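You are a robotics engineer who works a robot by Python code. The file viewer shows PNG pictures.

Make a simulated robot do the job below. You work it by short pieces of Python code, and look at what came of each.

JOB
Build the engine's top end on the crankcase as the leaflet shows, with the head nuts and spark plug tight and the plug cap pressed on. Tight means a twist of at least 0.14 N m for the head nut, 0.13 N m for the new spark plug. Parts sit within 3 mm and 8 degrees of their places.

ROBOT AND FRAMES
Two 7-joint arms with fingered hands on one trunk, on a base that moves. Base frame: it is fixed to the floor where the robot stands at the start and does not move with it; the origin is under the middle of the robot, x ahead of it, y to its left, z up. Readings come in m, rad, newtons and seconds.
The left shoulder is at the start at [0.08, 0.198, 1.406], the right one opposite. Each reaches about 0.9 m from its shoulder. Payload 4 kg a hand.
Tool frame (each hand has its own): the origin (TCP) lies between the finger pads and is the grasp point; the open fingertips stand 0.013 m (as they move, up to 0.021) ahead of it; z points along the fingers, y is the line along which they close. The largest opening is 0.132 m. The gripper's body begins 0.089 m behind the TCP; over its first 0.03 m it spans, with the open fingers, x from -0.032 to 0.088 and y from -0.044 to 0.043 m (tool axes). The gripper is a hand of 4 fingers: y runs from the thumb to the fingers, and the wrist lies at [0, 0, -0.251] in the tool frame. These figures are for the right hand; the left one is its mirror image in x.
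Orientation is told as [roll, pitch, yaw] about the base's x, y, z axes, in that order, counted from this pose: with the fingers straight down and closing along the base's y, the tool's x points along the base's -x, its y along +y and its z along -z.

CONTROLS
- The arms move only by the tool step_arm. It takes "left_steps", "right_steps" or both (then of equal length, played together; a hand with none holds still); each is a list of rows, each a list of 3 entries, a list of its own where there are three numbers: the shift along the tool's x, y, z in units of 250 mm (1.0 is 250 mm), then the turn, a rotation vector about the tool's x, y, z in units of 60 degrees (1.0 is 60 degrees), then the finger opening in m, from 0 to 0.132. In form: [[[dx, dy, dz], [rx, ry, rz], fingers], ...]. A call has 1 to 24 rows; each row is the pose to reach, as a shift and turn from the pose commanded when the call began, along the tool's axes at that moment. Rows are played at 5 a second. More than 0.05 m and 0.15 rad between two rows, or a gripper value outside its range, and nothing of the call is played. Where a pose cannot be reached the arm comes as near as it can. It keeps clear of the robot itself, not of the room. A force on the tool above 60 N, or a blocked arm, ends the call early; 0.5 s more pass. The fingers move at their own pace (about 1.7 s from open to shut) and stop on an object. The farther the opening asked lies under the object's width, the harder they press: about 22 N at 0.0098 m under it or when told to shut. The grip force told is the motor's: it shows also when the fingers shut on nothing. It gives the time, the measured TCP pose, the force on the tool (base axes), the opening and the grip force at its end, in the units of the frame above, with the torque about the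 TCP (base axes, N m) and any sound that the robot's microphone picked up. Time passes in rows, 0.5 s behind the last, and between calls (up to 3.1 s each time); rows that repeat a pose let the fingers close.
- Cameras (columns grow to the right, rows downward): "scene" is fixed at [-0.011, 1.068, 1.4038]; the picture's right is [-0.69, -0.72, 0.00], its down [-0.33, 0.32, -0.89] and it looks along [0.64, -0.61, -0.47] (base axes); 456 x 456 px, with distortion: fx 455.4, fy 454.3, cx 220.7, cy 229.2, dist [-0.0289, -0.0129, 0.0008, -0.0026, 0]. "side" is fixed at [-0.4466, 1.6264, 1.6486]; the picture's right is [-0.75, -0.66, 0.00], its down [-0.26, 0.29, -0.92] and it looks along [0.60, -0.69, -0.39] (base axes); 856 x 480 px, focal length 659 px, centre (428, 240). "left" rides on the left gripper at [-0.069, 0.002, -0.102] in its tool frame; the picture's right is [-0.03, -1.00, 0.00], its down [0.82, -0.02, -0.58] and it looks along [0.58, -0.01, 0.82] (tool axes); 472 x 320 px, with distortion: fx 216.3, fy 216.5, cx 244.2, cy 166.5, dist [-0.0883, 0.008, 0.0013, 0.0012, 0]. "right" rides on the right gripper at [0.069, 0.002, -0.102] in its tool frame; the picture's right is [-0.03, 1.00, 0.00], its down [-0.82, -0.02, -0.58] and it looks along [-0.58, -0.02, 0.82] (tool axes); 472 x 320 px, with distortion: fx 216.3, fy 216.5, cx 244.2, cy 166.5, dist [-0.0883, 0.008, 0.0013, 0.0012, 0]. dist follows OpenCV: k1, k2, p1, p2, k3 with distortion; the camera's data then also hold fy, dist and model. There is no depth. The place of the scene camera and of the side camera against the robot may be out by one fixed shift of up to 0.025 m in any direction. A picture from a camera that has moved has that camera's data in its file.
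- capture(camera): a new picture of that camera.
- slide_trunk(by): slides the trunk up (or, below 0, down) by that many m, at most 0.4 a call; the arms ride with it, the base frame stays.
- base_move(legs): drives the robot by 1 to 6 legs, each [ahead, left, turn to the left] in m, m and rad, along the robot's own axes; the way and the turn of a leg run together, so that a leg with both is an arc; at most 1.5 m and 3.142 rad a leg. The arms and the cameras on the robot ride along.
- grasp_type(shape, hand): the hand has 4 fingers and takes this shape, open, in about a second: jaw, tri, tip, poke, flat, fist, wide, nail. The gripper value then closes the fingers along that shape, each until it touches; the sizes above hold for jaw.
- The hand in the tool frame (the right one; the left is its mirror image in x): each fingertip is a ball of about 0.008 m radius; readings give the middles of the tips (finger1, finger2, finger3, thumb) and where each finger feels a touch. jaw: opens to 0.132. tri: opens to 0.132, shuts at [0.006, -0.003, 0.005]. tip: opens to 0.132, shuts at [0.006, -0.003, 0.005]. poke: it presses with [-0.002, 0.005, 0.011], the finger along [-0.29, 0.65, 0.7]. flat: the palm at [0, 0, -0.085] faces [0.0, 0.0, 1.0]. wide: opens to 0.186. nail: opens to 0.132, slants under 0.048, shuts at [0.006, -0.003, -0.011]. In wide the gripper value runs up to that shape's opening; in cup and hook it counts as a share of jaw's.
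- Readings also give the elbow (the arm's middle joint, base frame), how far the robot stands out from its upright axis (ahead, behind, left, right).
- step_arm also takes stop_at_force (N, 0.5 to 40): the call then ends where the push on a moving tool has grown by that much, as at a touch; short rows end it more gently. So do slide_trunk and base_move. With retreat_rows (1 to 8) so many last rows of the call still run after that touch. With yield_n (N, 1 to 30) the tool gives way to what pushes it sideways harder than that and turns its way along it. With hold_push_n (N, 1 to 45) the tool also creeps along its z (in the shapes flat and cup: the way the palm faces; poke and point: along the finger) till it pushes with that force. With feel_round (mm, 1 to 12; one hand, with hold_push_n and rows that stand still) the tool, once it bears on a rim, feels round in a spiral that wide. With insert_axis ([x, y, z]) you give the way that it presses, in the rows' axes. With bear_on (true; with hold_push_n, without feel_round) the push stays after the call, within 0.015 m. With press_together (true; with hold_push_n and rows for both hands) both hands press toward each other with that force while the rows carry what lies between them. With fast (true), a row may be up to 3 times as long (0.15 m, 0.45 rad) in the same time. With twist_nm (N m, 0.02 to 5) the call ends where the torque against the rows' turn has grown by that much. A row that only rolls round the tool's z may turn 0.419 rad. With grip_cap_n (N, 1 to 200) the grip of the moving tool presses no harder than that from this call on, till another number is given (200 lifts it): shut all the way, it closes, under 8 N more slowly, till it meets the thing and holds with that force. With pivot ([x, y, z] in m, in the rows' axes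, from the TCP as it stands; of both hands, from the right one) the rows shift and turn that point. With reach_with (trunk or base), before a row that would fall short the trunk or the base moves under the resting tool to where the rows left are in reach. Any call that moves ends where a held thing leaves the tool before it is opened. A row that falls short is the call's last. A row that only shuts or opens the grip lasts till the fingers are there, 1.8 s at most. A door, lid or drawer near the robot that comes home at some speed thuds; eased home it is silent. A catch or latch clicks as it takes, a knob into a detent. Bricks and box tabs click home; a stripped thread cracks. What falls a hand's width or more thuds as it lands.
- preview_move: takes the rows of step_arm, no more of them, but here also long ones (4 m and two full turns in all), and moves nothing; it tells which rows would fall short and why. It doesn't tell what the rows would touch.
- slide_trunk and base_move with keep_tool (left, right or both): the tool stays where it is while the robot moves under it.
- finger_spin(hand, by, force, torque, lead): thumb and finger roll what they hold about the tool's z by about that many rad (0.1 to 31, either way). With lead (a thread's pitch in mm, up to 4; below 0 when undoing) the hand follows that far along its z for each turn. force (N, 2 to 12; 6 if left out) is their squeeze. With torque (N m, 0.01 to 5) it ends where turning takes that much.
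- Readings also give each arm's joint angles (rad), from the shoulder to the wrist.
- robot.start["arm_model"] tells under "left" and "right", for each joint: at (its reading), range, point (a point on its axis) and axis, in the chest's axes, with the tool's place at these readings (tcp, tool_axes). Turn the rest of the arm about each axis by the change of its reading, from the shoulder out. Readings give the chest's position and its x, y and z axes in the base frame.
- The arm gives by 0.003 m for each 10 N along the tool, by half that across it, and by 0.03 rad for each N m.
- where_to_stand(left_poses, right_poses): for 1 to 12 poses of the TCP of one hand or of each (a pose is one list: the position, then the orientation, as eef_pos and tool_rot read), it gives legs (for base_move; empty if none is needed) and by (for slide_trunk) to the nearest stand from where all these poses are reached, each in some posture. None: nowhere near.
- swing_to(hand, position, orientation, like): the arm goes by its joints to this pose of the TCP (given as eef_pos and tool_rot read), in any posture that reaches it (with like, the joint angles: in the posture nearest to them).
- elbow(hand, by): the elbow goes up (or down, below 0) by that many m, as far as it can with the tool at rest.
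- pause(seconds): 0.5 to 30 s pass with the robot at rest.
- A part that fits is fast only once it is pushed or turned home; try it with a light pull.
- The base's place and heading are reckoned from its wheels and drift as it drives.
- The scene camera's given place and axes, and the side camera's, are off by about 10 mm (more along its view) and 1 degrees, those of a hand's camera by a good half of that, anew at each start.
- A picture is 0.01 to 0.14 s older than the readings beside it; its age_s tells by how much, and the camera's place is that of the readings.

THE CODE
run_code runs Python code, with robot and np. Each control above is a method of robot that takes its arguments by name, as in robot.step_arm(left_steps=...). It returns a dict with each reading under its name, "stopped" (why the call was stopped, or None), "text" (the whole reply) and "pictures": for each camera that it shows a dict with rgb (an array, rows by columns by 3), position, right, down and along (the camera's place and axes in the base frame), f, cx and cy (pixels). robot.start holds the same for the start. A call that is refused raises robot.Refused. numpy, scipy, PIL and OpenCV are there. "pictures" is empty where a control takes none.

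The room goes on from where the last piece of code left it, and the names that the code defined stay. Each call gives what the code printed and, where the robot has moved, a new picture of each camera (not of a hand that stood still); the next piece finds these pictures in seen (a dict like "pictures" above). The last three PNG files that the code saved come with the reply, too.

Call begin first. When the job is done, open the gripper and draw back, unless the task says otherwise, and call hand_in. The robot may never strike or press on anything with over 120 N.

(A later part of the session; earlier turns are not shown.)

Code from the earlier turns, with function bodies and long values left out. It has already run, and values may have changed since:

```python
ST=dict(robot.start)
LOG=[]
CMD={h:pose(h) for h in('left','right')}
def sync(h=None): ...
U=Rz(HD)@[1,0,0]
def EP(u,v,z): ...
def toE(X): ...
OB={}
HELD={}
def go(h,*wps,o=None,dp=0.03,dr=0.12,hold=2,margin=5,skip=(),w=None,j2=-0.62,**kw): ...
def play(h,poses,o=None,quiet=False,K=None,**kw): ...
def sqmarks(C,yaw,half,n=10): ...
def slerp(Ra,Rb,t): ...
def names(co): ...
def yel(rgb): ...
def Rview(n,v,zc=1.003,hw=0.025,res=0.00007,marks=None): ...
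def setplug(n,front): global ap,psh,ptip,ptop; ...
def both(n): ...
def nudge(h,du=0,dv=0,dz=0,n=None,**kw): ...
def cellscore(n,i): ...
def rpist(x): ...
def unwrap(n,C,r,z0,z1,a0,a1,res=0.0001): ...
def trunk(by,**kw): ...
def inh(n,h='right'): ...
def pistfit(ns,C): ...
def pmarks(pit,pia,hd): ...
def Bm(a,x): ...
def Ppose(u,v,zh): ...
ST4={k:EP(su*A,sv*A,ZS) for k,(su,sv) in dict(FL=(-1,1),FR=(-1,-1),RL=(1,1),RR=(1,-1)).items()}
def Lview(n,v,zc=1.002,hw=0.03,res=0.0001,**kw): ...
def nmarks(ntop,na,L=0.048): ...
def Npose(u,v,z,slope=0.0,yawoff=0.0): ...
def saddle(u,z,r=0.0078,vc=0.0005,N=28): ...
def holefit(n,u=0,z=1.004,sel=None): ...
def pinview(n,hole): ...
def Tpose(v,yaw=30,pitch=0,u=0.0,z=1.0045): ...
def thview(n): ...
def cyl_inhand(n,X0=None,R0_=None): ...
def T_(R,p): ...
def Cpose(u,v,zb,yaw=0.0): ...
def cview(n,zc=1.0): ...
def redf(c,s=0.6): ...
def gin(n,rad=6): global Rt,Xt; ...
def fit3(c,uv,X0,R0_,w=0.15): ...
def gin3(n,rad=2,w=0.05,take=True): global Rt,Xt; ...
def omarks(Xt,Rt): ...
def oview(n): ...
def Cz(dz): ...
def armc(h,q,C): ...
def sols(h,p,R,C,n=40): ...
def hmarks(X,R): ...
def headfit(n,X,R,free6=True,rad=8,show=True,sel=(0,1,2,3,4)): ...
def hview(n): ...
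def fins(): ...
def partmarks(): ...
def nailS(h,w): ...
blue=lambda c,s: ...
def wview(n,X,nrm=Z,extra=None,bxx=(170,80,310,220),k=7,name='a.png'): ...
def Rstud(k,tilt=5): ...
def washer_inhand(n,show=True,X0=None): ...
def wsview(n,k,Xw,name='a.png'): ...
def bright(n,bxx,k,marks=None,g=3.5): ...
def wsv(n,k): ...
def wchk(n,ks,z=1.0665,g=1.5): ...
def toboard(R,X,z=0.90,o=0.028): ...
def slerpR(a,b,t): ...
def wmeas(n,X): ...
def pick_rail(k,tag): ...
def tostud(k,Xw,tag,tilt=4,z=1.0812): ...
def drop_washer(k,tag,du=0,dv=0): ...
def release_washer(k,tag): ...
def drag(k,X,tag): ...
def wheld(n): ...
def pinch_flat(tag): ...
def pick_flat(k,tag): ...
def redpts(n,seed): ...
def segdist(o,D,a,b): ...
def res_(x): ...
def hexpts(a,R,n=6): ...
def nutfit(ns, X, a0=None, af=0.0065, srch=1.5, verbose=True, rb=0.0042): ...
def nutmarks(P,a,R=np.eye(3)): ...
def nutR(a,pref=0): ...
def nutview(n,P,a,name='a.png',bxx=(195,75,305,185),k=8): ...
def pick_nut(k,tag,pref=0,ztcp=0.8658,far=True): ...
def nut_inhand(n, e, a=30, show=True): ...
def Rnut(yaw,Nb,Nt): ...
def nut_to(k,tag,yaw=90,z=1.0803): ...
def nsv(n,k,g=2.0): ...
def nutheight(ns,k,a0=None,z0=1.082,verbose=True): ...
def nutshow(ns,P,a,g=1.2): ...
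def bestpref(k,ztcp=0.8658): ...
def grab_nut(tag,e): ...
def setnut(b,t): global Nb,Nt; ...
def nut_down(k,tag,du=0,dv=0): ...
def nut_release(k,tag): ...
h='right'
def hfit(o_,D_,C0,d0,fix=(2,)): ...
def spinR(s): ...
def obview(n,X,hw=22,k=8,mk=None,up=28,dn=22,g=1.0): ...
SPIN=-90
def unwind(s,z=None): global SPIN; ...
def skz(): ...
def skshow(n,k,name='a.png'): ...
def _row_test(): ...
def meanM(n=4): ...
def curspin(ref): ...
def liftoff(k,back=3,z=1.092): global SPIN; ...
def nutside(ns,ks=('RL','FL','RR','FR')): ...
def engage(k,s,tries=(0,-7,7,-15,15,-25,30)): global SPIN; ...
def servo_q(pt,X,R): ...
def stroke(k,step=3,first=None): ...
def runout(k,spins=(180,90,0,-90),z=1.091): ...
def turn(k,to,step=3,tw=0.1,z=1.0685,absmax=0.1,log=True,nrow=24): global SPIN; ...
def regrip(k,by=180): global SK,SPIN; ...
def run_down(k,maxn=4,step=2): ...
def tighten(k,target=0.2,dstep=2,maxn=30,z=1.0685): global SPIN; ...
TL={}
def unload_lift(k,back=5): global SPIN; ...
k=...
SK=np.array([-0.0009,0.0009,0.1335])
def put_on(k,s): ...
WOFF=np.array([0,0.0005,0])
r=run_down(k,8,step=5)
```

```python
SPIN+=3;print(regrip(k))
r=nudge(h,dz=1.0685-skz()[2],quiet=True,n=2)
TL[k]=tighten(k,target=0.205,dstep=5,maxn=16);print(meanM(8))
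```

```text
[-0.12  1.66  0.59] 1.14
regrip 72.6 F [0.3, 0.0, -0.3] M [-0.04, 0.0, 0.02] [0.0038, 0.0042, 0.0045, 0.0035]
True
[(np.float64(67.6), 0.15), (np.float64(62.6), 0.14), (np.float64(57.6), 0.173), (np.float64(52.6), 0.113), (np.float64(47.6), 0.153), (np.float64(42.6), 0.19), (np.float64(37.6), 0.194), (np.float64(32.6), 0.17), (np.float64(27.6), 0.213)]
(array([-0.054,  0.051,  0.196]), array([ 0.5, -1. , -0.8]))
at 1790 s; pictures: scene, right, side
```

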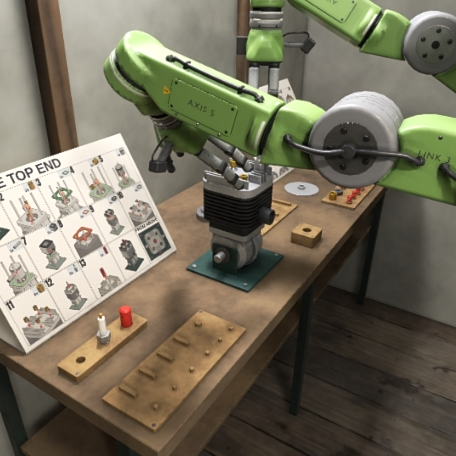

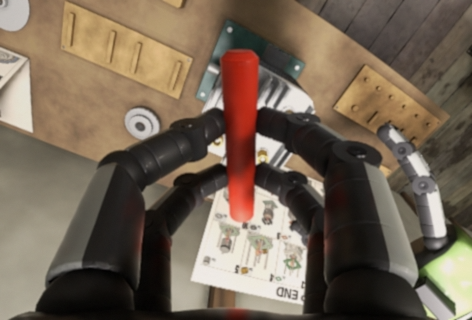

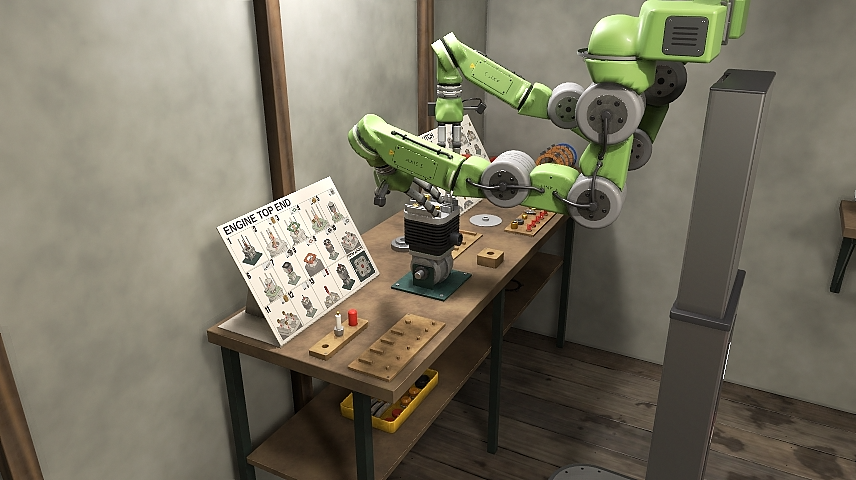

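```python
r=unload_lift(k)
if not r['stopped']:
    k='FL';R=spinR(SPIN);WOFF=np.zeros(3)
    r=go(h,(np.r_[ST4[k][:2],1.092]-R@SK,R),margin=None,dp=0.015)
    runout(k,spins=(0,-90,90,180),z=1.091)
```

```text
unloaded (array([-0.038,  0.028,  0.002]), array([-0.4, -0.4, -1.3]))
R t=1795.3 p=[0.5673 0.3861 1.2217] rpy=[ 0.3 -0.4 45.7] F=[-0.25, 0.24, -1.38] M=[-0.01, 0.0, -0.01] w=0.0109 g=21.9 dcmd=[ 1.2  1.1 -1.1] q=[-0.32  0.37  1.66  0.04  1.83  2.88 -0.02] cz=1.4081 | right_touch: [[0.0182, 0.0111, 0.0046], [-0.0181, 0.0101, 0.0041], [-0.0189, -0.0088, 0.003], [0.0181, -0.0071, 0.0043]] | stops so far: 3, the hardest at 73 N
R t=1796.9 p=[0.5516 0.4448 1.2225] rpy=[ 0.1 -0.2 45.4] F=[-0.12, 0.15, -1.26] M=[0.04, 0.01, 0.03] w=0.0109 g=22.4 dcmd=[-0.6 -0.4 -0. ] q=[-0.44  0.48  1.52  0.07  1.83  2.88  0.1 ] cz=1.4081 | right_touch: [[0.0188, 0.0113, 0.0039], [-0.0177, 0.0105, 0.0042], [-0.0186, -0.0079, 0.0034], [0.0181, -0.0073, 0.0043]] | stops so far: 3, the hardest at 73 N
0 [ 0.  -0.2 12.9] [-0.8  0.  12.3]
-90 [-0.1 -0.1 12.9] [-0.6 -0.5 12.5]
90 [ 0.6  0.3 13.2] [ 0.9  1.  13.8]
180 [ 0.   0.2 12.9] [ 0.2  0.7 13.9]
at 1808 s; pictures: scene, right, side, a.png
```

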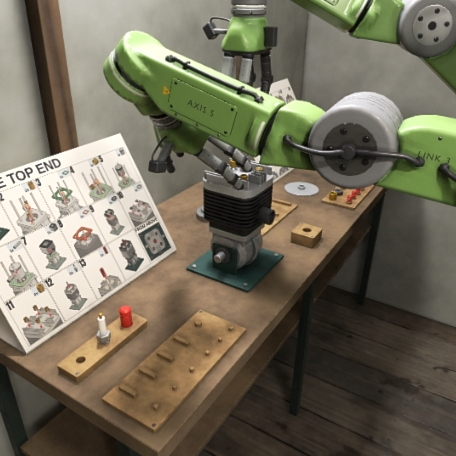

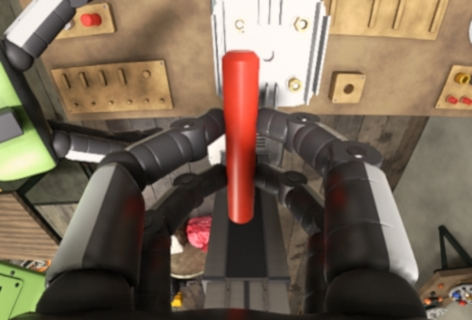

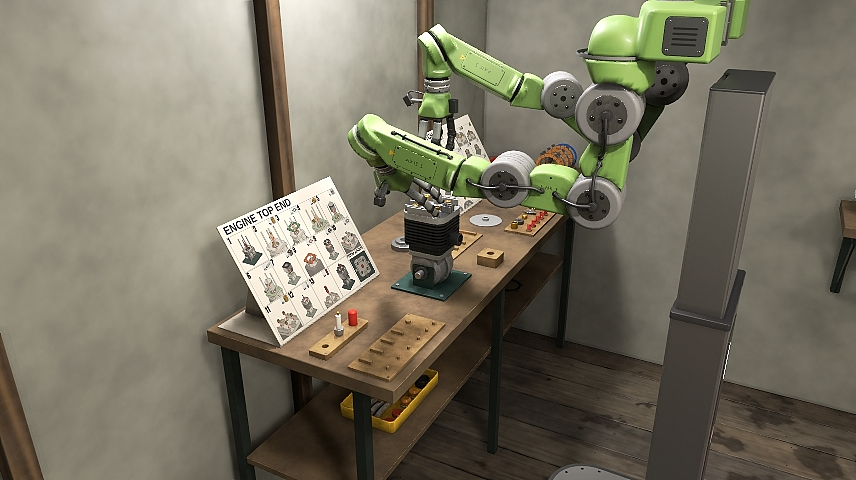

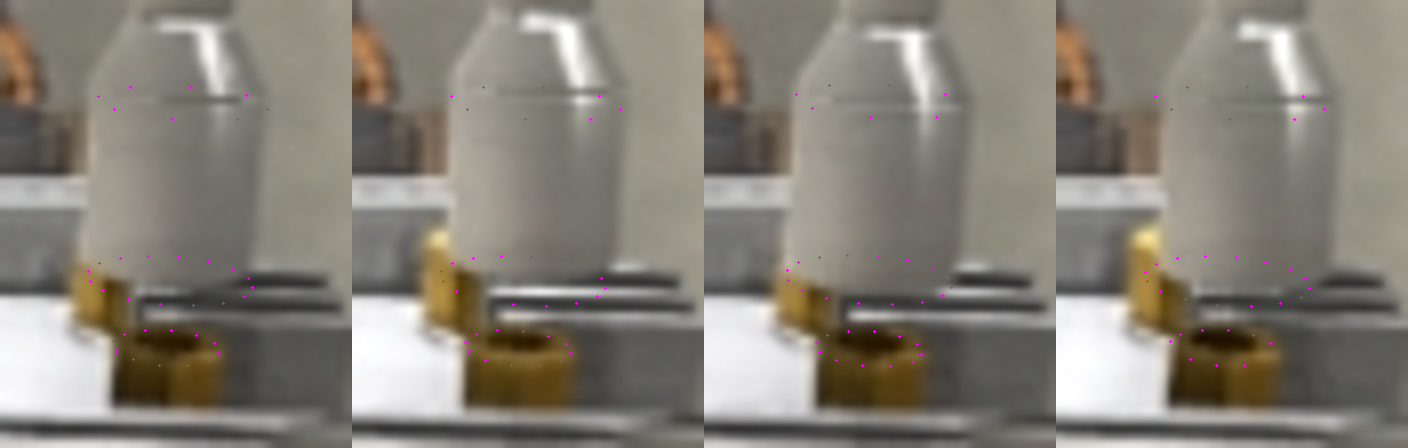

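```python
SK=np.array([-0.0012,-0.0004,0.1285]);WOFF=U*0.0006;ZST=1.1962
if put_on(k,182):
    WOFF=np.array([0.0003,0.0005,0])
    r=nudge(h,dz=1.0685-skz()[2],quiet=True,stop_at_force=3);print(r['stopped'])
    r=run_down(k,8,step=5);print(r if not isinstance(r,dict) else r['stopped'])
    if isinstance(r,dict):print(meanM())
```

```text
[ 0.1 -1.2 -3.9]
None
FL total 295 spin -113 M [0.02, -0.02, 0.0]
[-0.38  1.66 -1.15] 0.64
regrip 67.9 F [0.2, 0.1, 0.6] M [-0.01, 0.01, -0.02] [0.0054, 0.0049, 0.0047, 0.0045]
FL total 476 spin -113.0 M [0.06, -0.04, 0.0]
[-0.29  1.18  0.75] 0.61
regrip 69.8 F [-0.9, -0.7, 0.2] M [0.02, 0.01, -0.04] [0.0053, 0.0057, 0.0046, 0.0049]
FL total 659 spin -113.0 M [-0.06, -0.03, 0.01]
[0.11 1.93 0.23] 0.52
regrip 69.2 F [-0.4, -0.5, -0.4] M [0.01, -0.03, -0.01] [0.0052, 0.0055, 0.0049, 0.005]
FL total 841 spin -113.0 M [-0.04, 0.06, -0.02]
[0.16 0.99 1.33] 0.45
regrip 70.3 F [0.8, 0.2, 0.5] M [0.01, 0.02, 0.02] [0.006, 0.0058, 0.0061, 0.0064]
FL total 1024 spin -113.0 M [0.04, -0.05, -0.01]
[-0.39  1.58  0.56] 0.66
regrip 69.6 F [0.1, -1.1, -0.1] M [0.02, -0.03, -0.04] [0.0042, 0.003, 0.0032, 0.0038]
FL total 1207 spin -113.0 M [-0.07, 0.0, 0.04]
[-0.53  2.04  0.78] 0.62
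regrip 69.8 F [-0.8, -0.3, -0.2] M [-0.01, 0.04, 0.01] [0.0055, 0.0049, 0.0049, 0.005]
FL total 1390 spin -113.0 M [-0.02, -0.03, 0.1]
[ 0.1   1.36 -0.78] 0.55
regrip 68.2 F [1.2, -0.7, -0.3] M [0.0, 0.01, 0.0] [0.0052, 0.0045, 0.0056, 0.0047]
R t=1993.1 p=[0.5513 0.4452 1.1989] rpy=[-0.1 -0.1 57. ] F=[1.0, -1.0, -1.2] M=[-0.03, -0.02, 0.05] w=0.014 g=22.3 dcmd=[-1.2 -0.5 -0.1] q=[-0.44  0.42  1.5   0.12  1.92  2.78 -0.  ] cz=1.407 STOP: stopped in row 6 (right hand): the torque grew by the amount asked; the commanded pose is now the measured one | right_touch: [[0.0185, 0.0092, 0.0045], [-0.018, 0.009, 0.0051], [-0.0182, -0.0101, 0.0058], [0.0183, -0.0091, 0.0063]] | stops so far: 3, the hardest at 73 N
FL total 1414 spin 44.1 M [-0.03, -0.02, 0.05]
stopped in row 6 (right hand): the torque grew by the amount asked; the commanded pose is now the measured one
(array([-0.015, -0.058,  0.04 ]), array([ 0.6, -0.7, -0.3]))
at 1995 s; pictures: scene, right, side, a.png
```

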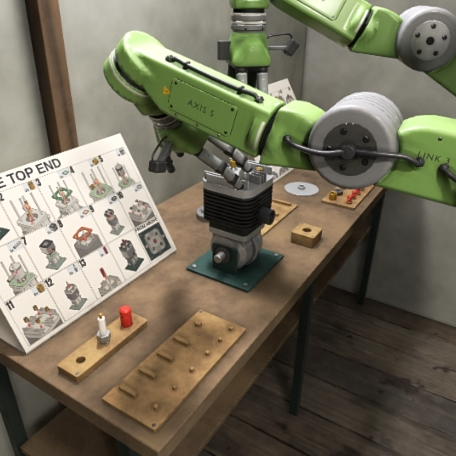

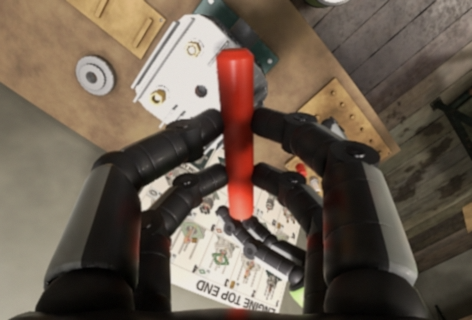

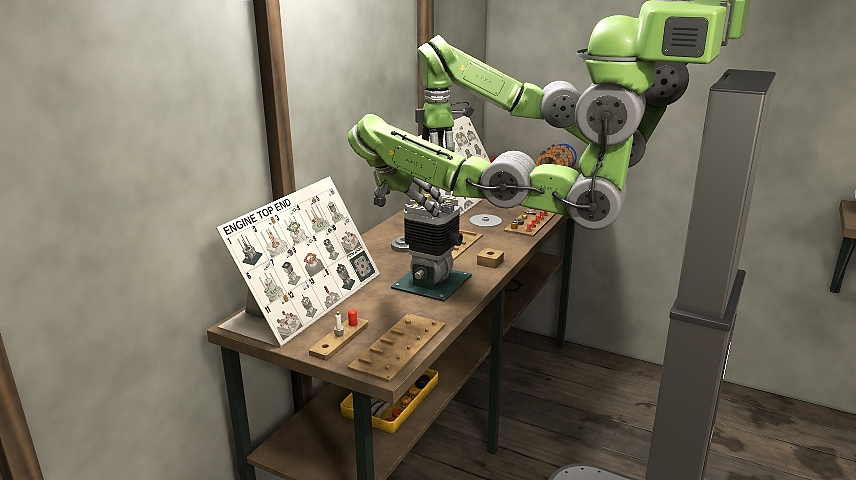

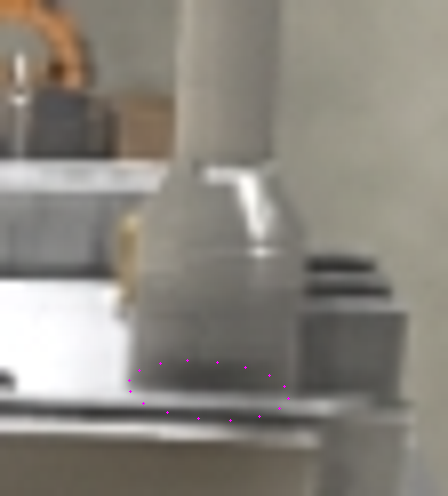

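```python
TL[k]=tighten(k,target=0.205,dstep=5,maxn=18);print(meanM(8))
```

```text
[(np.float64(39.1), 0.107), (np.float64(34.1), 0.11), (np.float64(29.1), 0.127), (np.float64(24.1), 0.147), (np.float64(19.1), 0.117), (np.float64(14.1), 0.133), (np.float64(9.1), 0.137), (np.float64(4.1), 0.16), (np.float64(-0.9), 0.182), (np.float64(-5.9), 0.208)]
(array([-0.041,  0.069,  0.192]), array([-1.2, -1. , -0.2]))
at 2023 s; pictures: scene, right, side
```

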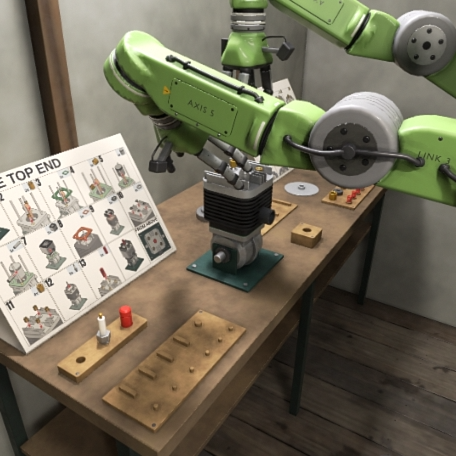

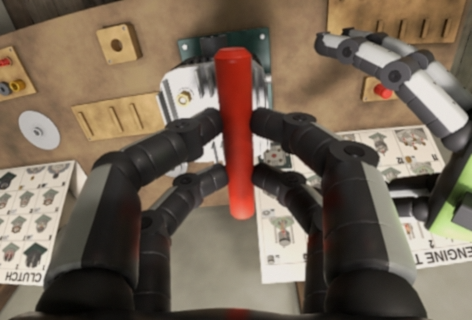

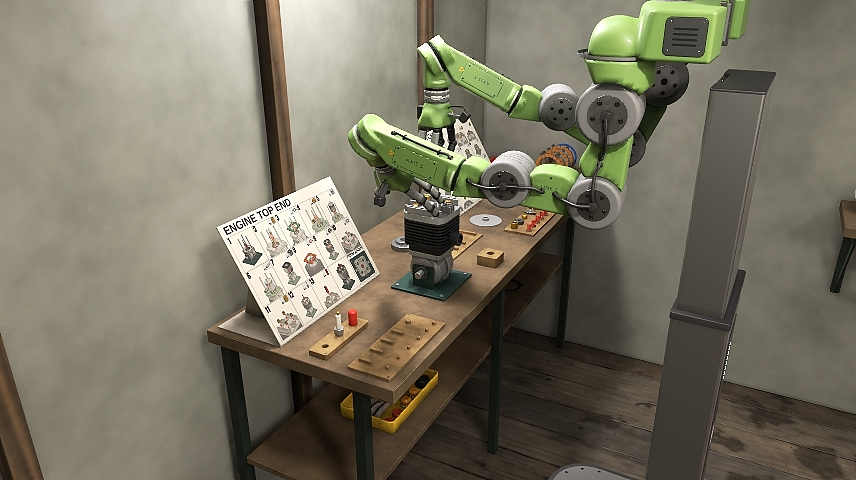

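```python
TL[k]+=tighten(k,target=0.23,dstep=5,maxn=2);print(meanM(8))
r=unload_lift(k)
if not r['stopped']:
    k='RR';R=spinR(SPIN);WOFF=np.zeros(3)
    r=go(h,(np.r_[ST4[k][:2],1.093]-R@SK,R),margin=None,dp=0.015)
    runout(k,spins=(0,-90,90,180),z=1.091)
```

```text
[(np.float64(-10.9), 0.228), (np.float64(-15.9), 0.228)]
(array([-0.022,  0.049,  0.238]), array([-1.3, -1.1,  0.2]))
unloaded (array([-0.034,  0.034,  0.002]), array([-0.5,  0. , -1.5]))
R t=2041.0 p=[0.5523 0.4453 1.2204] rpy=[0.  0.4 1.9] F=[-0.16, 0.01, -1.28] M=[0.01, 0.02, 0.0] w=0.0133 g=22.2 dcmd=[-0.2 -0.4 -2.1] q=[-0.44  0.49  1.5   0.06  1.83  2.88  0.86] cz=1.407 | right_touch: [[0.0181, 0.0089, 0.0058], [-0.0183, 0.0093, 0.0052], [-0.0187, -0.0078, 0.0053], [0.0193, -0.0074, 0.0065]] | stops so far: 3, the hardest at 73 N
R t=2042.9 p=[0.6254 0.3991 1.2232] rpy=[-0.1 -0.2  1.9] F=[0.1, 0.03, -1.04] M=[0.0, -0.02, -0.03] w=0.0133 g=21.7 dcmd=[-1.4  0.7 -0.3] q=[-0.29  0.68  1.24  0.13  1.9   2.8   0.79] cz=1.407 | right_touch: [[0.018, 0.009, 0.0063], [-0.0177, 0.0091, 0.0045], [-0.0179, -0.0083, 0.0048], [0.0197, -0.008, 0.0052]] | stops so far: 3, the hardest at 73 N
0 [ 1.1  0.4 12.6] [ 1.8  0.8 13.6]
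-90 [-0.   0.3 12.4] [-0.6  0.2 12.3]
90 [-0.2 -0.2 12.3] [-1.  -0.7 11.6]
180 [ 0.2  0.  12.7] [ 0.6 -1.1 12.2]
at 2055 s; pictures: scene, right, side, a.png
```

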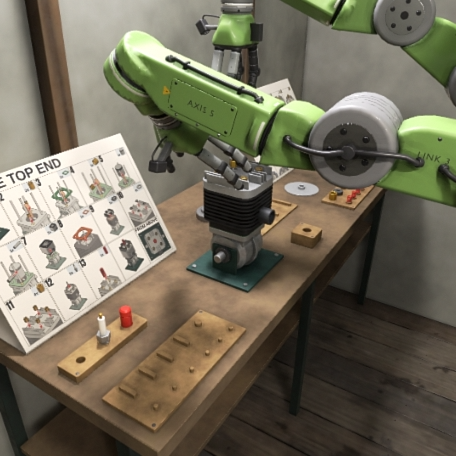

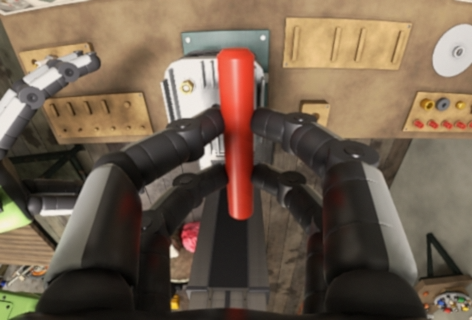

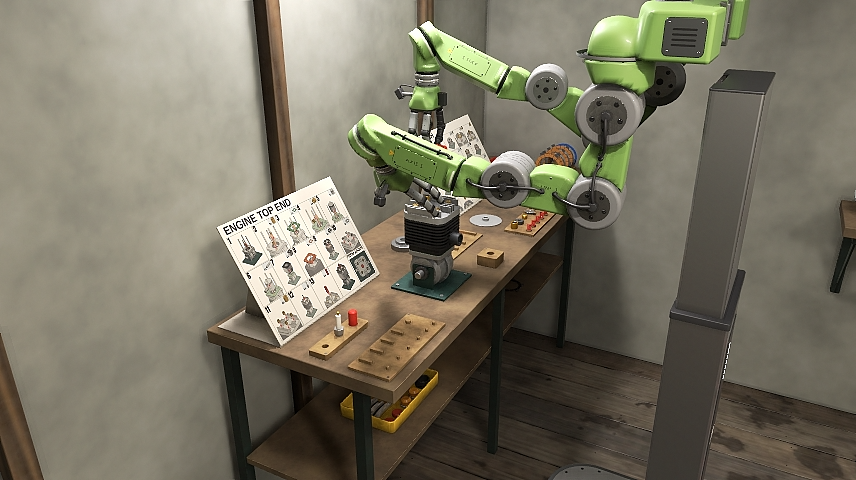

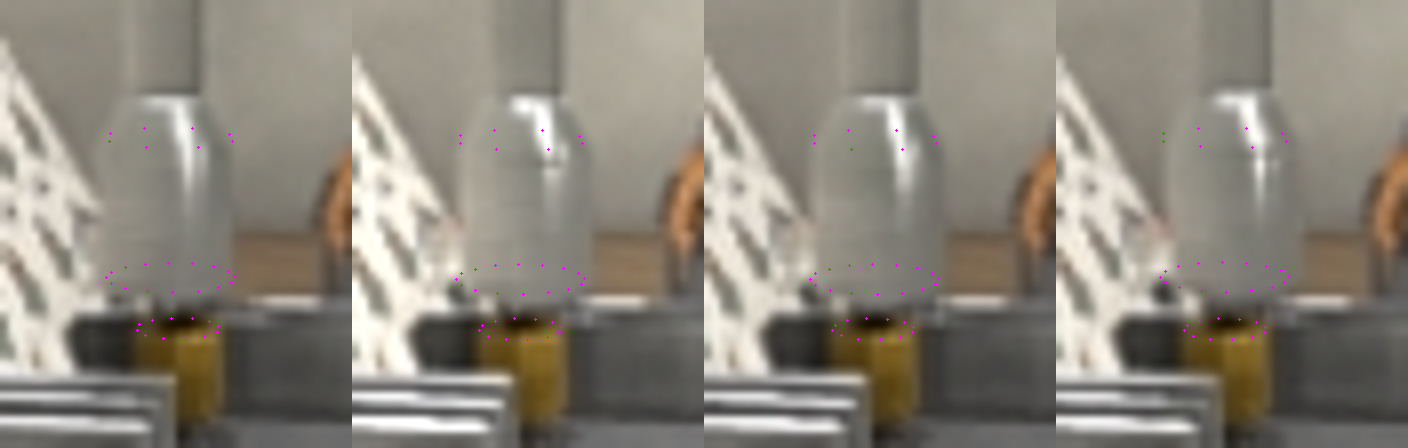

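```python
SK=np.array([-0.0012,-0.0004,0.1328]);WOFF=U*0.0004;ZST=1.196
if put_on(k,182):
    WOFF=np.array([0.0002,0.0007,0])
    r=nudge(h,dz=1.0685-skz()[2],quiet=True,stop_at_force=3);print(r['stopped'])
    r=run_down(k,8,step=5);print(r if not isinstance(r,dict) else r['stopped'])
    if isinstance(r,dict):print(meanM())
```

```text
R t=2058.8 p=[0.6278 0.3959 1.2158] rpy=[  -0.3   -0.2 -164.9] F=[-0.6, -0.5, -0.3] M=[0.05, 0.01, 0.02] w=0.0133 g=22.5 dcmd=[-0.3 -2.8  8.2] q=[-0.28  0.69  1.28  0.03  2.03  2.66 -2.46] cz=1.4071 STOP: stopped in row 7 (right hand): the force on the tool changed by as much as was asked; the commanded pose now lies on the row's line, as far along as the tool got | right_touch: [[0.018, 0.0087, 0.0051], [-0.018, 0.0089, 0.005], [-0.0175, -0.0082, 0.0054], [0.019, -0.0078, 0.0052]] | stops so far: 3, the hardest at 73 N
[-1.2 -1.6  4.7]
R t=2065.5 p=[0.6273 0.3977 1.1966] rpy=[   0.2    0.4 -165.3] F=[-0.07, -0.03, -0.02] M=[0.02, 0.05, 0.02] w=0.0133 g=22.2 dcmd=[ -0.5   1.8 -19.2] q=[-0.29  0.62  1.28  0.1   2.05  2.62 -2.42] cz=1.4061 STOP: stopped in row 10 (right hand): it sank and bears again, or is held from two sides; the commanded pose is now the measured one | right_touch: [[0.0173, 0.0086, 0.0045], [-0.0177, 0.0085, 0.0046], [-0.0184, -0.0077, 0.004], [0.0197, -0.0078, 0.006]] | the right tool went since the first touch: [-0.0004, 0.0016, -0.0184] | stops so far: 3, the hardest at 73 N
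[] stopped in row 10 (right hand): it sank and bears again, or is held from two sides; the commanded pose is now the measured one
[  0.1  -0.8 -14.5]
None
RR total 295 spin -113 M [-0.14, 0.06, 0.01]
[-0.98  1.15 -0.29] 0.36
regrip 68.7 F [0.2, -0.3, -0.2] M [-0.02, 0.01, -0.01] [0.0062, 0.0065, 0.0059, 0.0061]
RR total 477 spin -113.0 M [0.09, -0.03, 0.01]
[-0.44  1.07 -1.99] 0.36
regrip 67.0 F [0.4, -1.2, -0.8] M [0.0, 0.03, 0.04] [0.005, 0.0053, 0.0037, 0.0034]
RR total 657 spin -113.0 M [-0.12, -0.05, 0.03]
[-0.24  1.26 -0.42] 0.29
regrip 68.6 F [-0.4, -0.6, 0.0] M [0.0, 0.03, 0.03] [0.0055, 0.0047, 0.0042, 0.0049]
RR total 838 spin -113.0 M [-0.01, 0.02, 0.01]
[-0.26  1.43  0.03] 0.3
regrip 69.0 F [0.0, -1.3, -1.0] M [-0.07, 0.07, 0.0] [0.0038, 0.0036, 0.0037, 0.0044]
RR total 1020 spin -113.0 M [0.09, -0.04, -0.02]
[-0.79  1.98 -1.61] 0.36
regrip 67.4 F [-0.2, -0.9, 0.1] M [-0.03, 0.01, 0.01] [0.0048, 0.0047, 0.0037, 0.0043]
RR total 1201 spin -113.0 M [-0.01, -0.01, -0.02]
[-1.09  1.81  0.02] 0.31
regrip 69.0 F [0.1, -0.4, -0.6] M [0.04, 0.02, 0.03] [0.0055, 0.0053, 0.0048, 0.0049]
RR total 1383 spin -113.0 M [-0.02, 0.0, 0.08]
[-0.23  1.31 -1.31] 0.38
regrip 67.7 F [-0.2, -0.2, -0.5] M [-0.04, 0.02, -0.02] [0.0057, 0.005, 0.0054, 0.006]
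R t=2250.9 p=[0.6274 0.3987 1.1991] rpy=[ 0.1  0.2 66.7] F=[0.8, 0.3, -0.4] M=[-0.06, 0.0, 0.02] w=0.0148 g=22.2 dcmd=[ 0.4 -0.4  0.1] q=[-0.29  0.61  1.2   0.22  1.95  2.74 -0.3 ] cz=1.4136 STOP: stopped in row 4 (right hand): the torque grew by the amount asked; the commanded pose is now the measured one | right_touch: [[0.018, 0.0088, 0.0063], [-0.0192, 0.0094, 0.0048], [-0.0185, -0.0091, 0.0055], [0.0183, -0.0098, 0.0062]] | stops so far: 3, the hardest at 73 N
RR total 1397 spin 53.8 M [-0.06, 0.0, 0.02]
stopped in row 4 (right hand): the torque grew by the amount asked; the commanded pose is now the measured one
(array([-0.032, -0.002,  0.015]), array([-0.1, -0.3, -0.8]))
at 2253 s; pictures: scene, right, side, a.png
```

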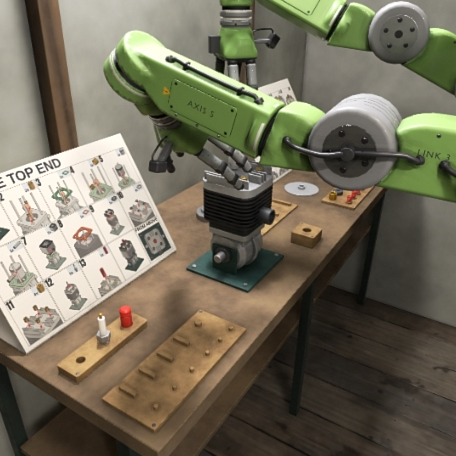

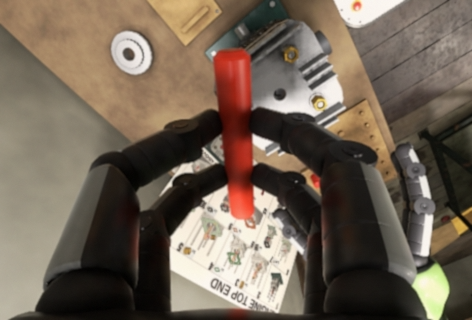

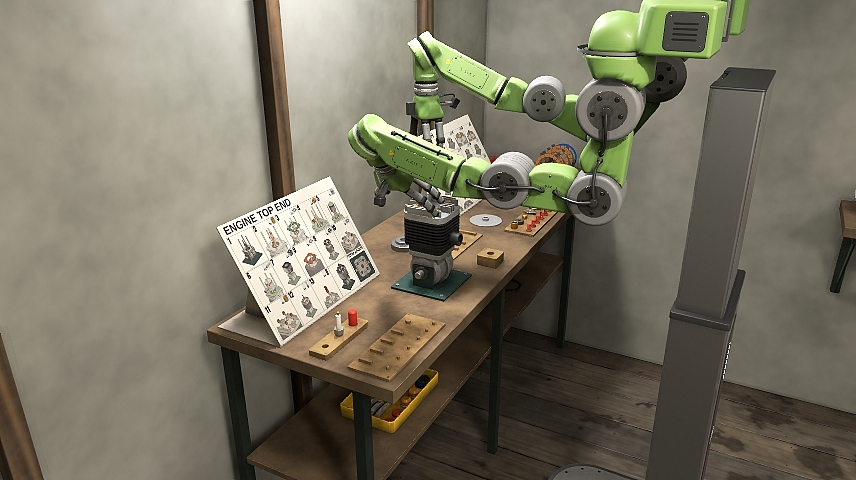

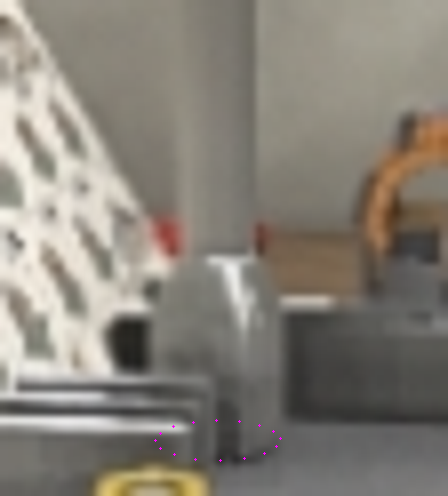

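```python
TL[k]=tighten(k,target=0.212,dstep=5,maxn=22);print(meanM(8))
```

```text
[(np.float64(48.8), 0.14), (np.float64(43.8), 0.153), (np.float64(38.8), 0.17), (np.float64(33.8), 0.157), (np.float64(28.8), 0.177), (np.float64(23.8), 0.187), (np.float64(18.8), 0.186), (np.float64(13.8), 0.186), (np.float64(8.8), 0.201), (np.float64(3.8), 0.224)]
(array([-0.029,  0.024,  0.194]), array([-0.5, -1.1, -0.8]))
at 2284 s; pictures: scene, right, side
```

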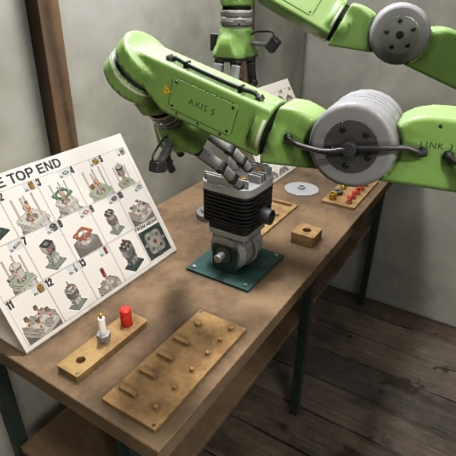

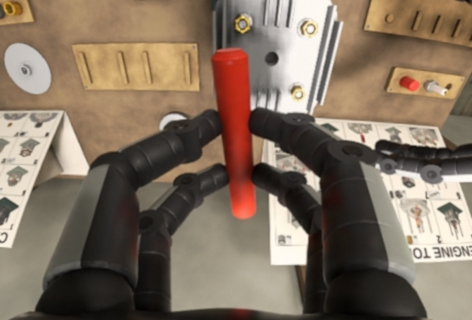

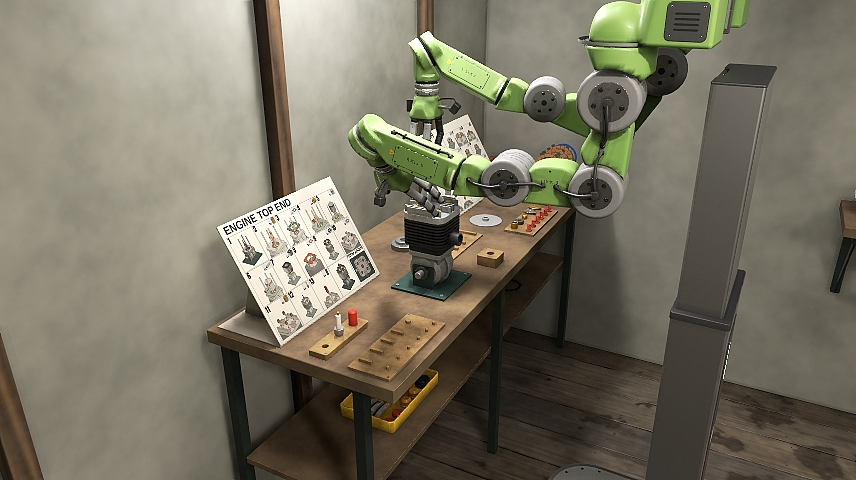

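```python
r=unload_lift(k)
if not r['stopped']:
    k='RL';R=spinR(SPIN);WOFF=np.zeros(3)
    r=go(h,(np.r_[ST4[k][:2],1.092]-R@SK,R),margin=None,dp=0.015)
    runout(k,spins=(0,-90,90,180),z=1.089)
```

```text
unloaded (array([ 0.   , -0.006, -0.006]), array([ 0.1,  0. , -1.3]))
R t=2289.1 p=[0.6273 0.3991 1.2223] rpy=[ 0.  -0.2 21.4] F=[-0.07, 0.19, -1.58] M=[-0.01, -0.04, 0.02] w=0.0151 g=21.4 dcmd=[ 0.3 -0.   0.4] q=[-0.29  0.61  1.22  0.2   1.95  2.75  0.49] cz=1.4286 | right_touch: [[0.0173, 0.0077, 0.0045], [-0.0187, 0.009, 0.0053], [-0.0185, -0.0084, 0.0057], [0.0172, -0.0095, 0.0055]] | stops so far: 3, the hardest at 73 N
R t=2290.8 p=[0.6107 0.4599 1.2212] rpy=[-0.1 -0.2 21.4] F=[0.02, 0.19, -1.49] M=[-0.01, -0.01, 0.02] w=0.0151 g=22.0 dcmd=[-2.2  0.8 -1.3] q=[-0.4   0.71  1.05  0.27  1.95  2.74  0.6 ] cz=1.4286 | right_touch: [[0.0184, 0.008, 0.0048], [-0.0187, 0.0096, 0.0054], [-0.0174, -0.0081, 0.0066], [0.0181, -0.0088, 0.0045]] | stops so far: 3, the hardest at 73 N
0 [-0.2  0.1 10.6] [-0.5 -0.7 10.6]
-90 [-0.2 -0.3 10.9] [-0.9 -0.7 11.5]
90 [ 0.6  0.1 10.6] [ 1.2 -0.6  9.9]
180 [-0.  -0.1 11.3] [-0.2 -0.4 12.3]
at 2304 s; pictures: scene, right, side, a.png
```

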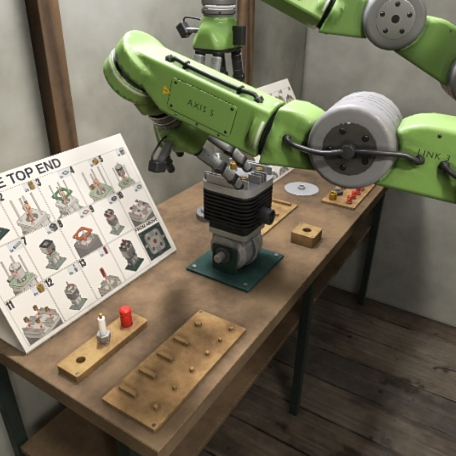

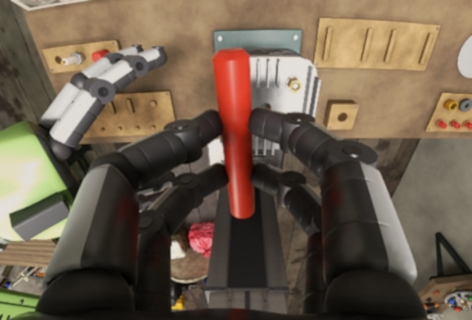

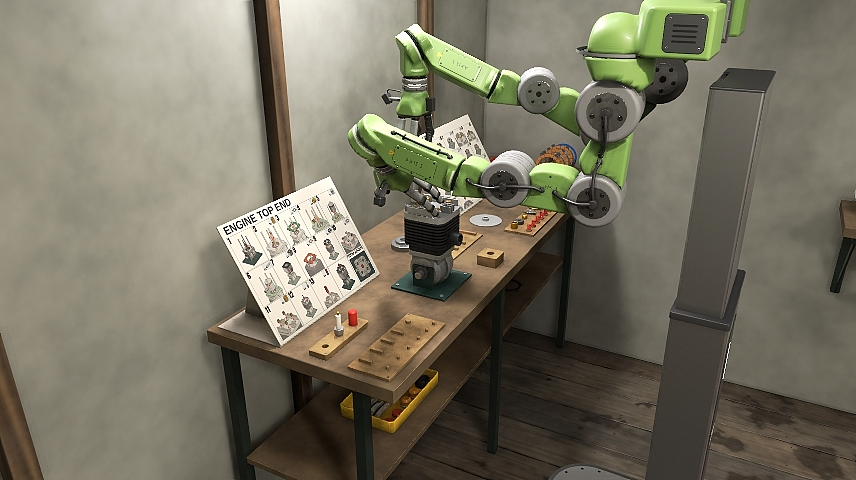

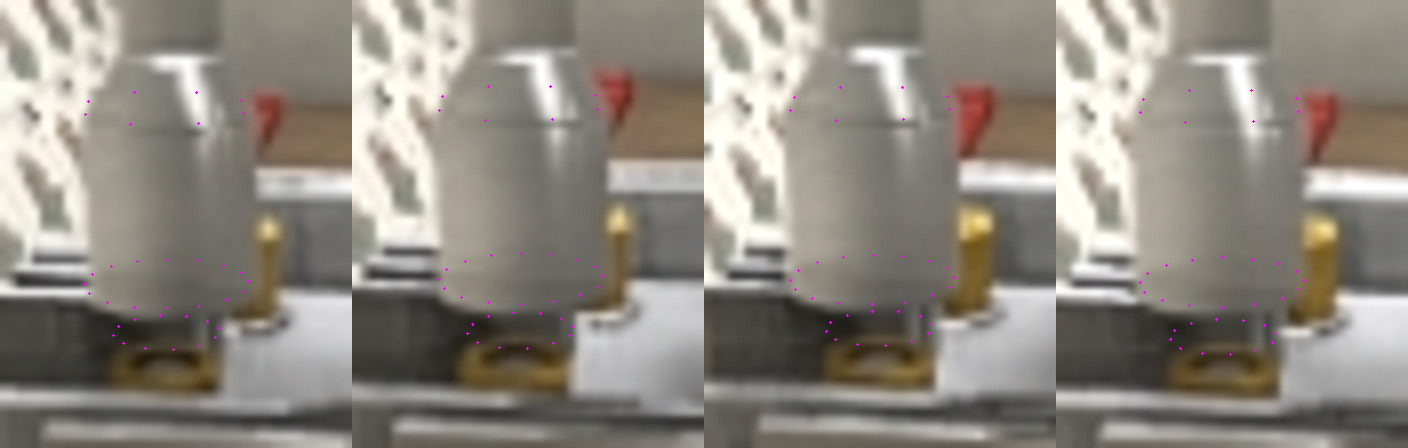

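```python
sync('left');skshow('skL','RL');print(toE(skz()),toE(ST4['RL']),SPIN,curspin(SPIN),ST['right_joint angles'])
```

```text
[0.0309 0.0308 1.0906] [0.0311 0.0311 1.0783] 180 180.08280271936502 [-0.396, 0.763, 1.105, 0.15, 1.993, 2.697, -2.347]
at 2304 s; pictures: a.png
```

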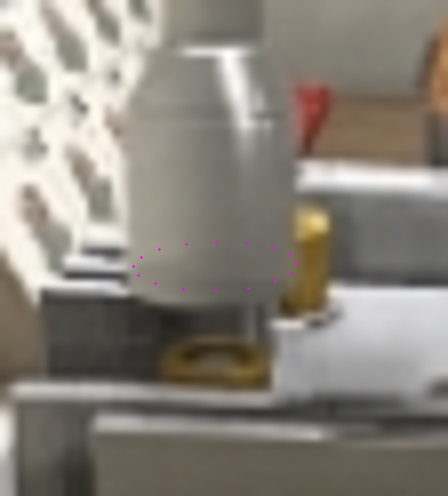

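```python
k='RL';unwind(184);servo_q(SK,np.r_[ST4[k][:2],1.0865]+WOFF,spinR(SPIN))
r=nudge(h,dz=-0.018,n=14,stop_at_force=2.5,quiet=True);print(r['stopped'],np.round((toE(skz())-toE(ST4[k]))*1000,1),skz(),ST['right_force'])
sync('left');skshow('skL',k);
```

```text
None [  0.3  -1.4 -10.3] [0.6135 0.4578 1.068 ] [0.5, 0.1, -1.3]
at 2310 s; pictures: scene, right, side, a.png
```

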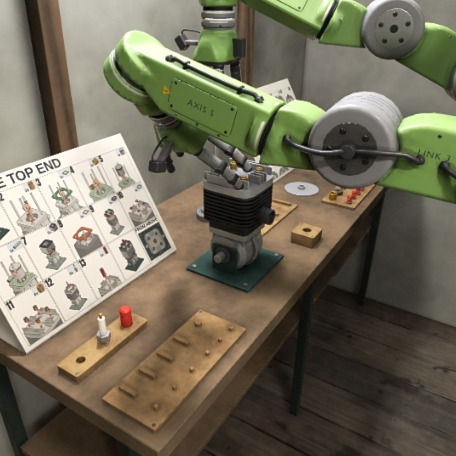

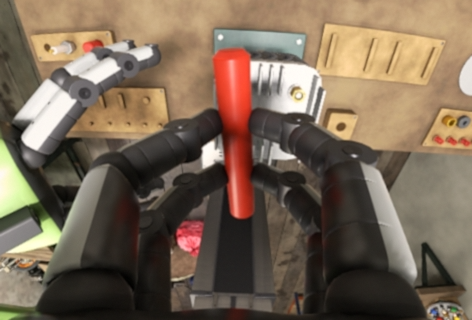

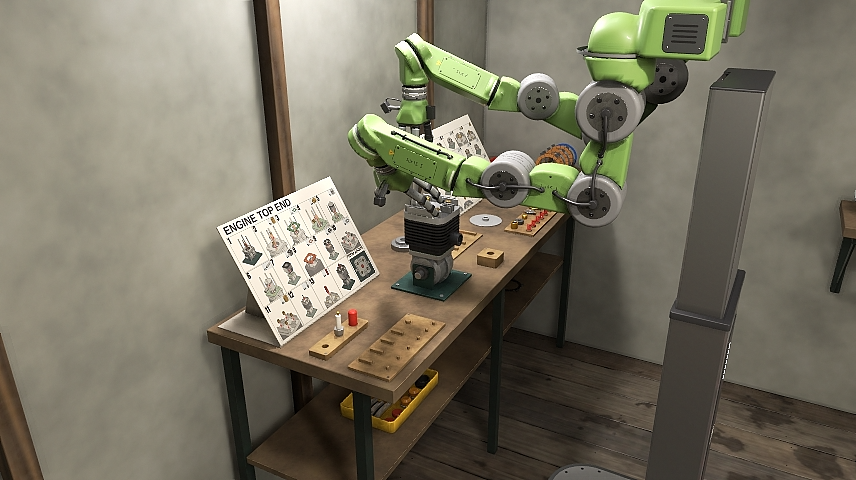

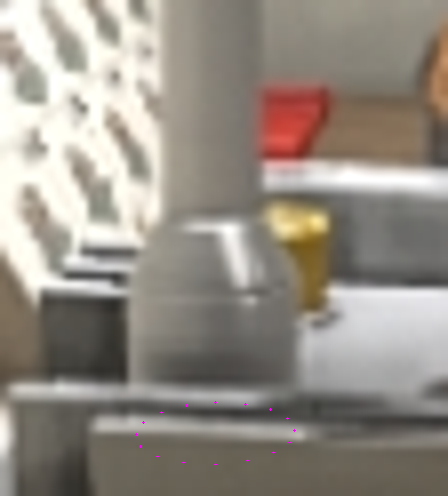

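```python
print('base',meanM(6))
log=tighten('RL',target=0.19,dstep=2,maxn=14)
```

```text
base (array([-0.005,  0.042,  0.002]), array([-0.2,  0.3, -1.5]))
[(182, 0.017), (180, 0.0), (178, 0.117), (176, 0.221)]
at 2322 s; pictures: scene, right, side
```

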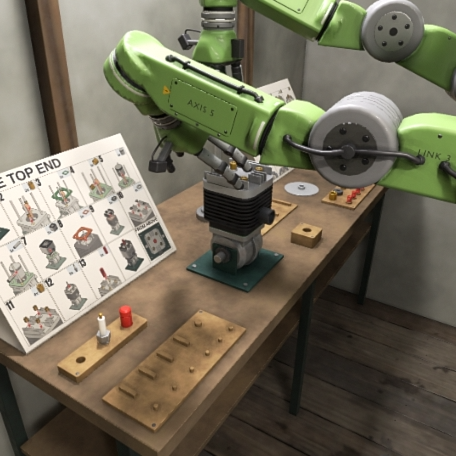

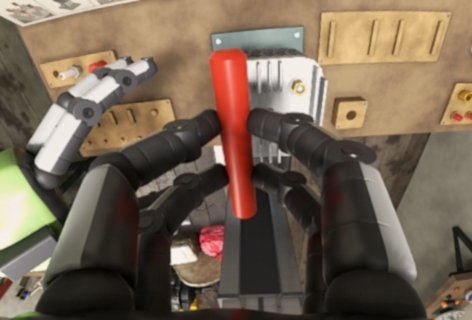

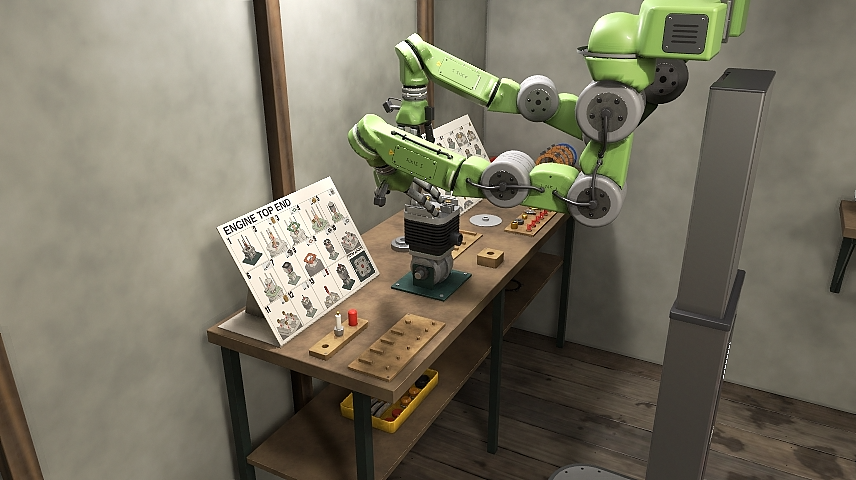

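```python
r=unload_lift('RL',back=6);print(skz());print(HELD['right'].round(3));print(list(OB.keys()))
```

```text
unloaded (array([ 0.02 , -0.03 , -0.006]), array([ 0.2,  0.5, -1.5]))
R t=2327.3 p=[0.612  0.4593 1.2243] rpy=[   0.    -0.1 -164.7] F=[-0.26, 0.01, -1.31] M=[0.01, 0.0, 0.06] w=0.0146 g=22.8 dcmd=[-0.9  0.2  0.5] q=[-0.39  0.78  1.1   0.12  2.    2.69 -2.38] cz=1.412 | right_touch: [[0.0184, 0.0076, 0.005], [-0.019, 0.0095, 0.0059], [-0.0174, -0.0084, 0.0052], [0.0186, -0.0091, 0.005]] | stops so far: 3, the hardest at 73 N
[0.6117 0.4592 1.0938]
[[ 0.     0.     0.01   0.006]
 [ 0.     0.     0.023  0.006]
 [ 0.     0.     0.036  0.006]
 [ 0.     0.     0.049  0.006]
 [ 0.     0.     0.061  0.006]
 [ 0.     0.     0.074  0.006]
 [ 0.     0.     0.087  0.006]
 [ 0.     0.     0.1    0.006]
 [ 0.     0.     0.105  0.01 ]
 [ 0.     0.     0.12   0.01 ]
 [-0.048  0.     0.005  0.009]
 [-0.032  0.     0.005  0.009]
 [-0.016  0.     0.005  0.009]
 [ 0.     0.     0.005  0.009]
 [ 0.016  0.     0.005  0.009]
 [ 0.032  0.     0.005  0.009]
 [ 0.048  0.     0.005  0.009]]
['table', 'board', 'peg0', 'peg1', 'peg2', 'peg3', 'peg4', 'peg5', 'bigpeg', 'rail0', 'rail1', 'rail2', 'rail3', 'FL', 'FR', 'RL', 'RR', 'deck', 'case', 'plate', 'shaft', 'eye', 'rod', 'cap', 'plugboard', 'dRR', 'dFL', 'wblock', 'gboard', 'gear', 'cplate', 'chub', 'plug', 'cl0', 'cl1', 'cl2', 'cl3', 'cl4', 'cl5', 'cboard', 'plug2', 'plug3', 'cyl', 'stub', 'head', 'fin0', 'fin1', 'fin2', 'fin3', 'fin4', 'fin5', 'nutRL', 'nutFL', 'nutRR', 'nutFR']
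at 2327 s; pictures: scene, right, side
```

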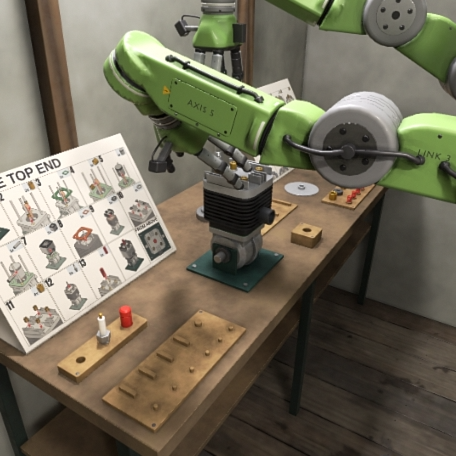

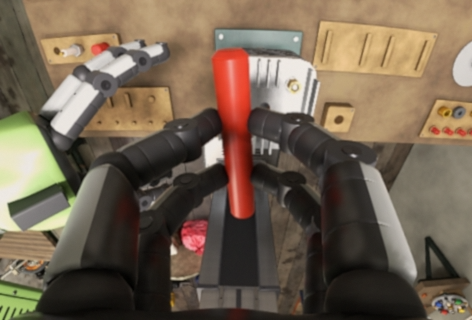

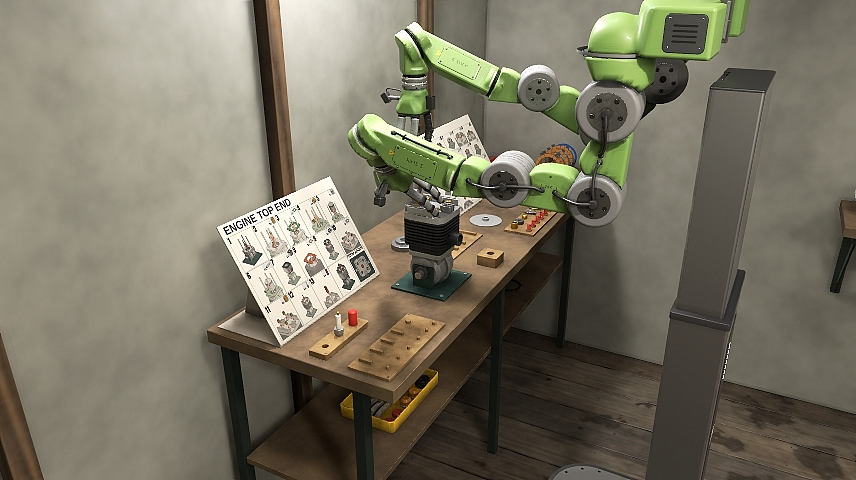

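```python
import re,ast
def parse(t):
    d={}
    for l in (t or '').split('\n'):
        if ': ' in l:
            a,b=l.split(': ',1)
            try:d[a]=ast.literal_eval(b)
            except Exception:pass
    return d
PL_=[parse(t) for t in LOG]
i0=[i for i,d in enumerate(PL_) if 'right_eef_pos' in d and np.linalg.norm(np.array(d['right_eef_pos'])-[0.5431,0.2173,0.9797])<0.004 and d['right_gripper_width']<0.02]
print(i0)
seq=[(i,d['time'],d['right_tool_rot'][2],d['right_gripper_width'],d['right_joint angles'][6]) for i,d in enumerate(PL_) if i>=i0[0] and 'right_eef_pos' in d]
# yaw at each release and next regrasp
openyaw=0;prev=seq[0];segs=[];rel=None
for s_ in seq[1:]:
    if prev[3]<0.02 and s_[3]>=0.02: rel=s_
    if prev[3]>=0.02 and s_[3]<0.02:
        dy=np.degrees(s_[2]-rel[2]);dy=(dy+180)%360-180;segs.append((round(rel[1]),round(dy,1)))
    prev=s_
print(len(segs),segs)
```

```text
[611]
26 [(1308, np.float64(179.7)), (1345, np.float64(-178.9)), (1382, np.float64(179.3)), (1418, np.float64(178.4)), (1455, np.float64(178.1)), (1603, np.float64(179.6)), (1627, np.float64(179.3)), (1651, np.float64(177.0)), (1676, np.float64(-178.3)), (1700, np.float64(179.5)), (1724, np.float64(177.4)), (1750, np.float64(-179.2)), (1830, np.float64(178.5)), (1854, np.float64(-179.8)), (1878, np.float64(180.0)), (1903, np.float64(-178.9)), (1927, np.float64(-179.2)), (1952, np.float64(-179.4)), (1976, np.float64(179.2)), (2084, np.float64(179.9)), (2109, np.float64(178.0)), (2135, np.float64(179.6)), (2160, np.float64(179.6)), (2185, np.float64(178.6)), (2210, np.float64(-179.9)), (2236, np.float64(178.8))]
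at 2327 s; pictures: none, as the robot has not moved
```

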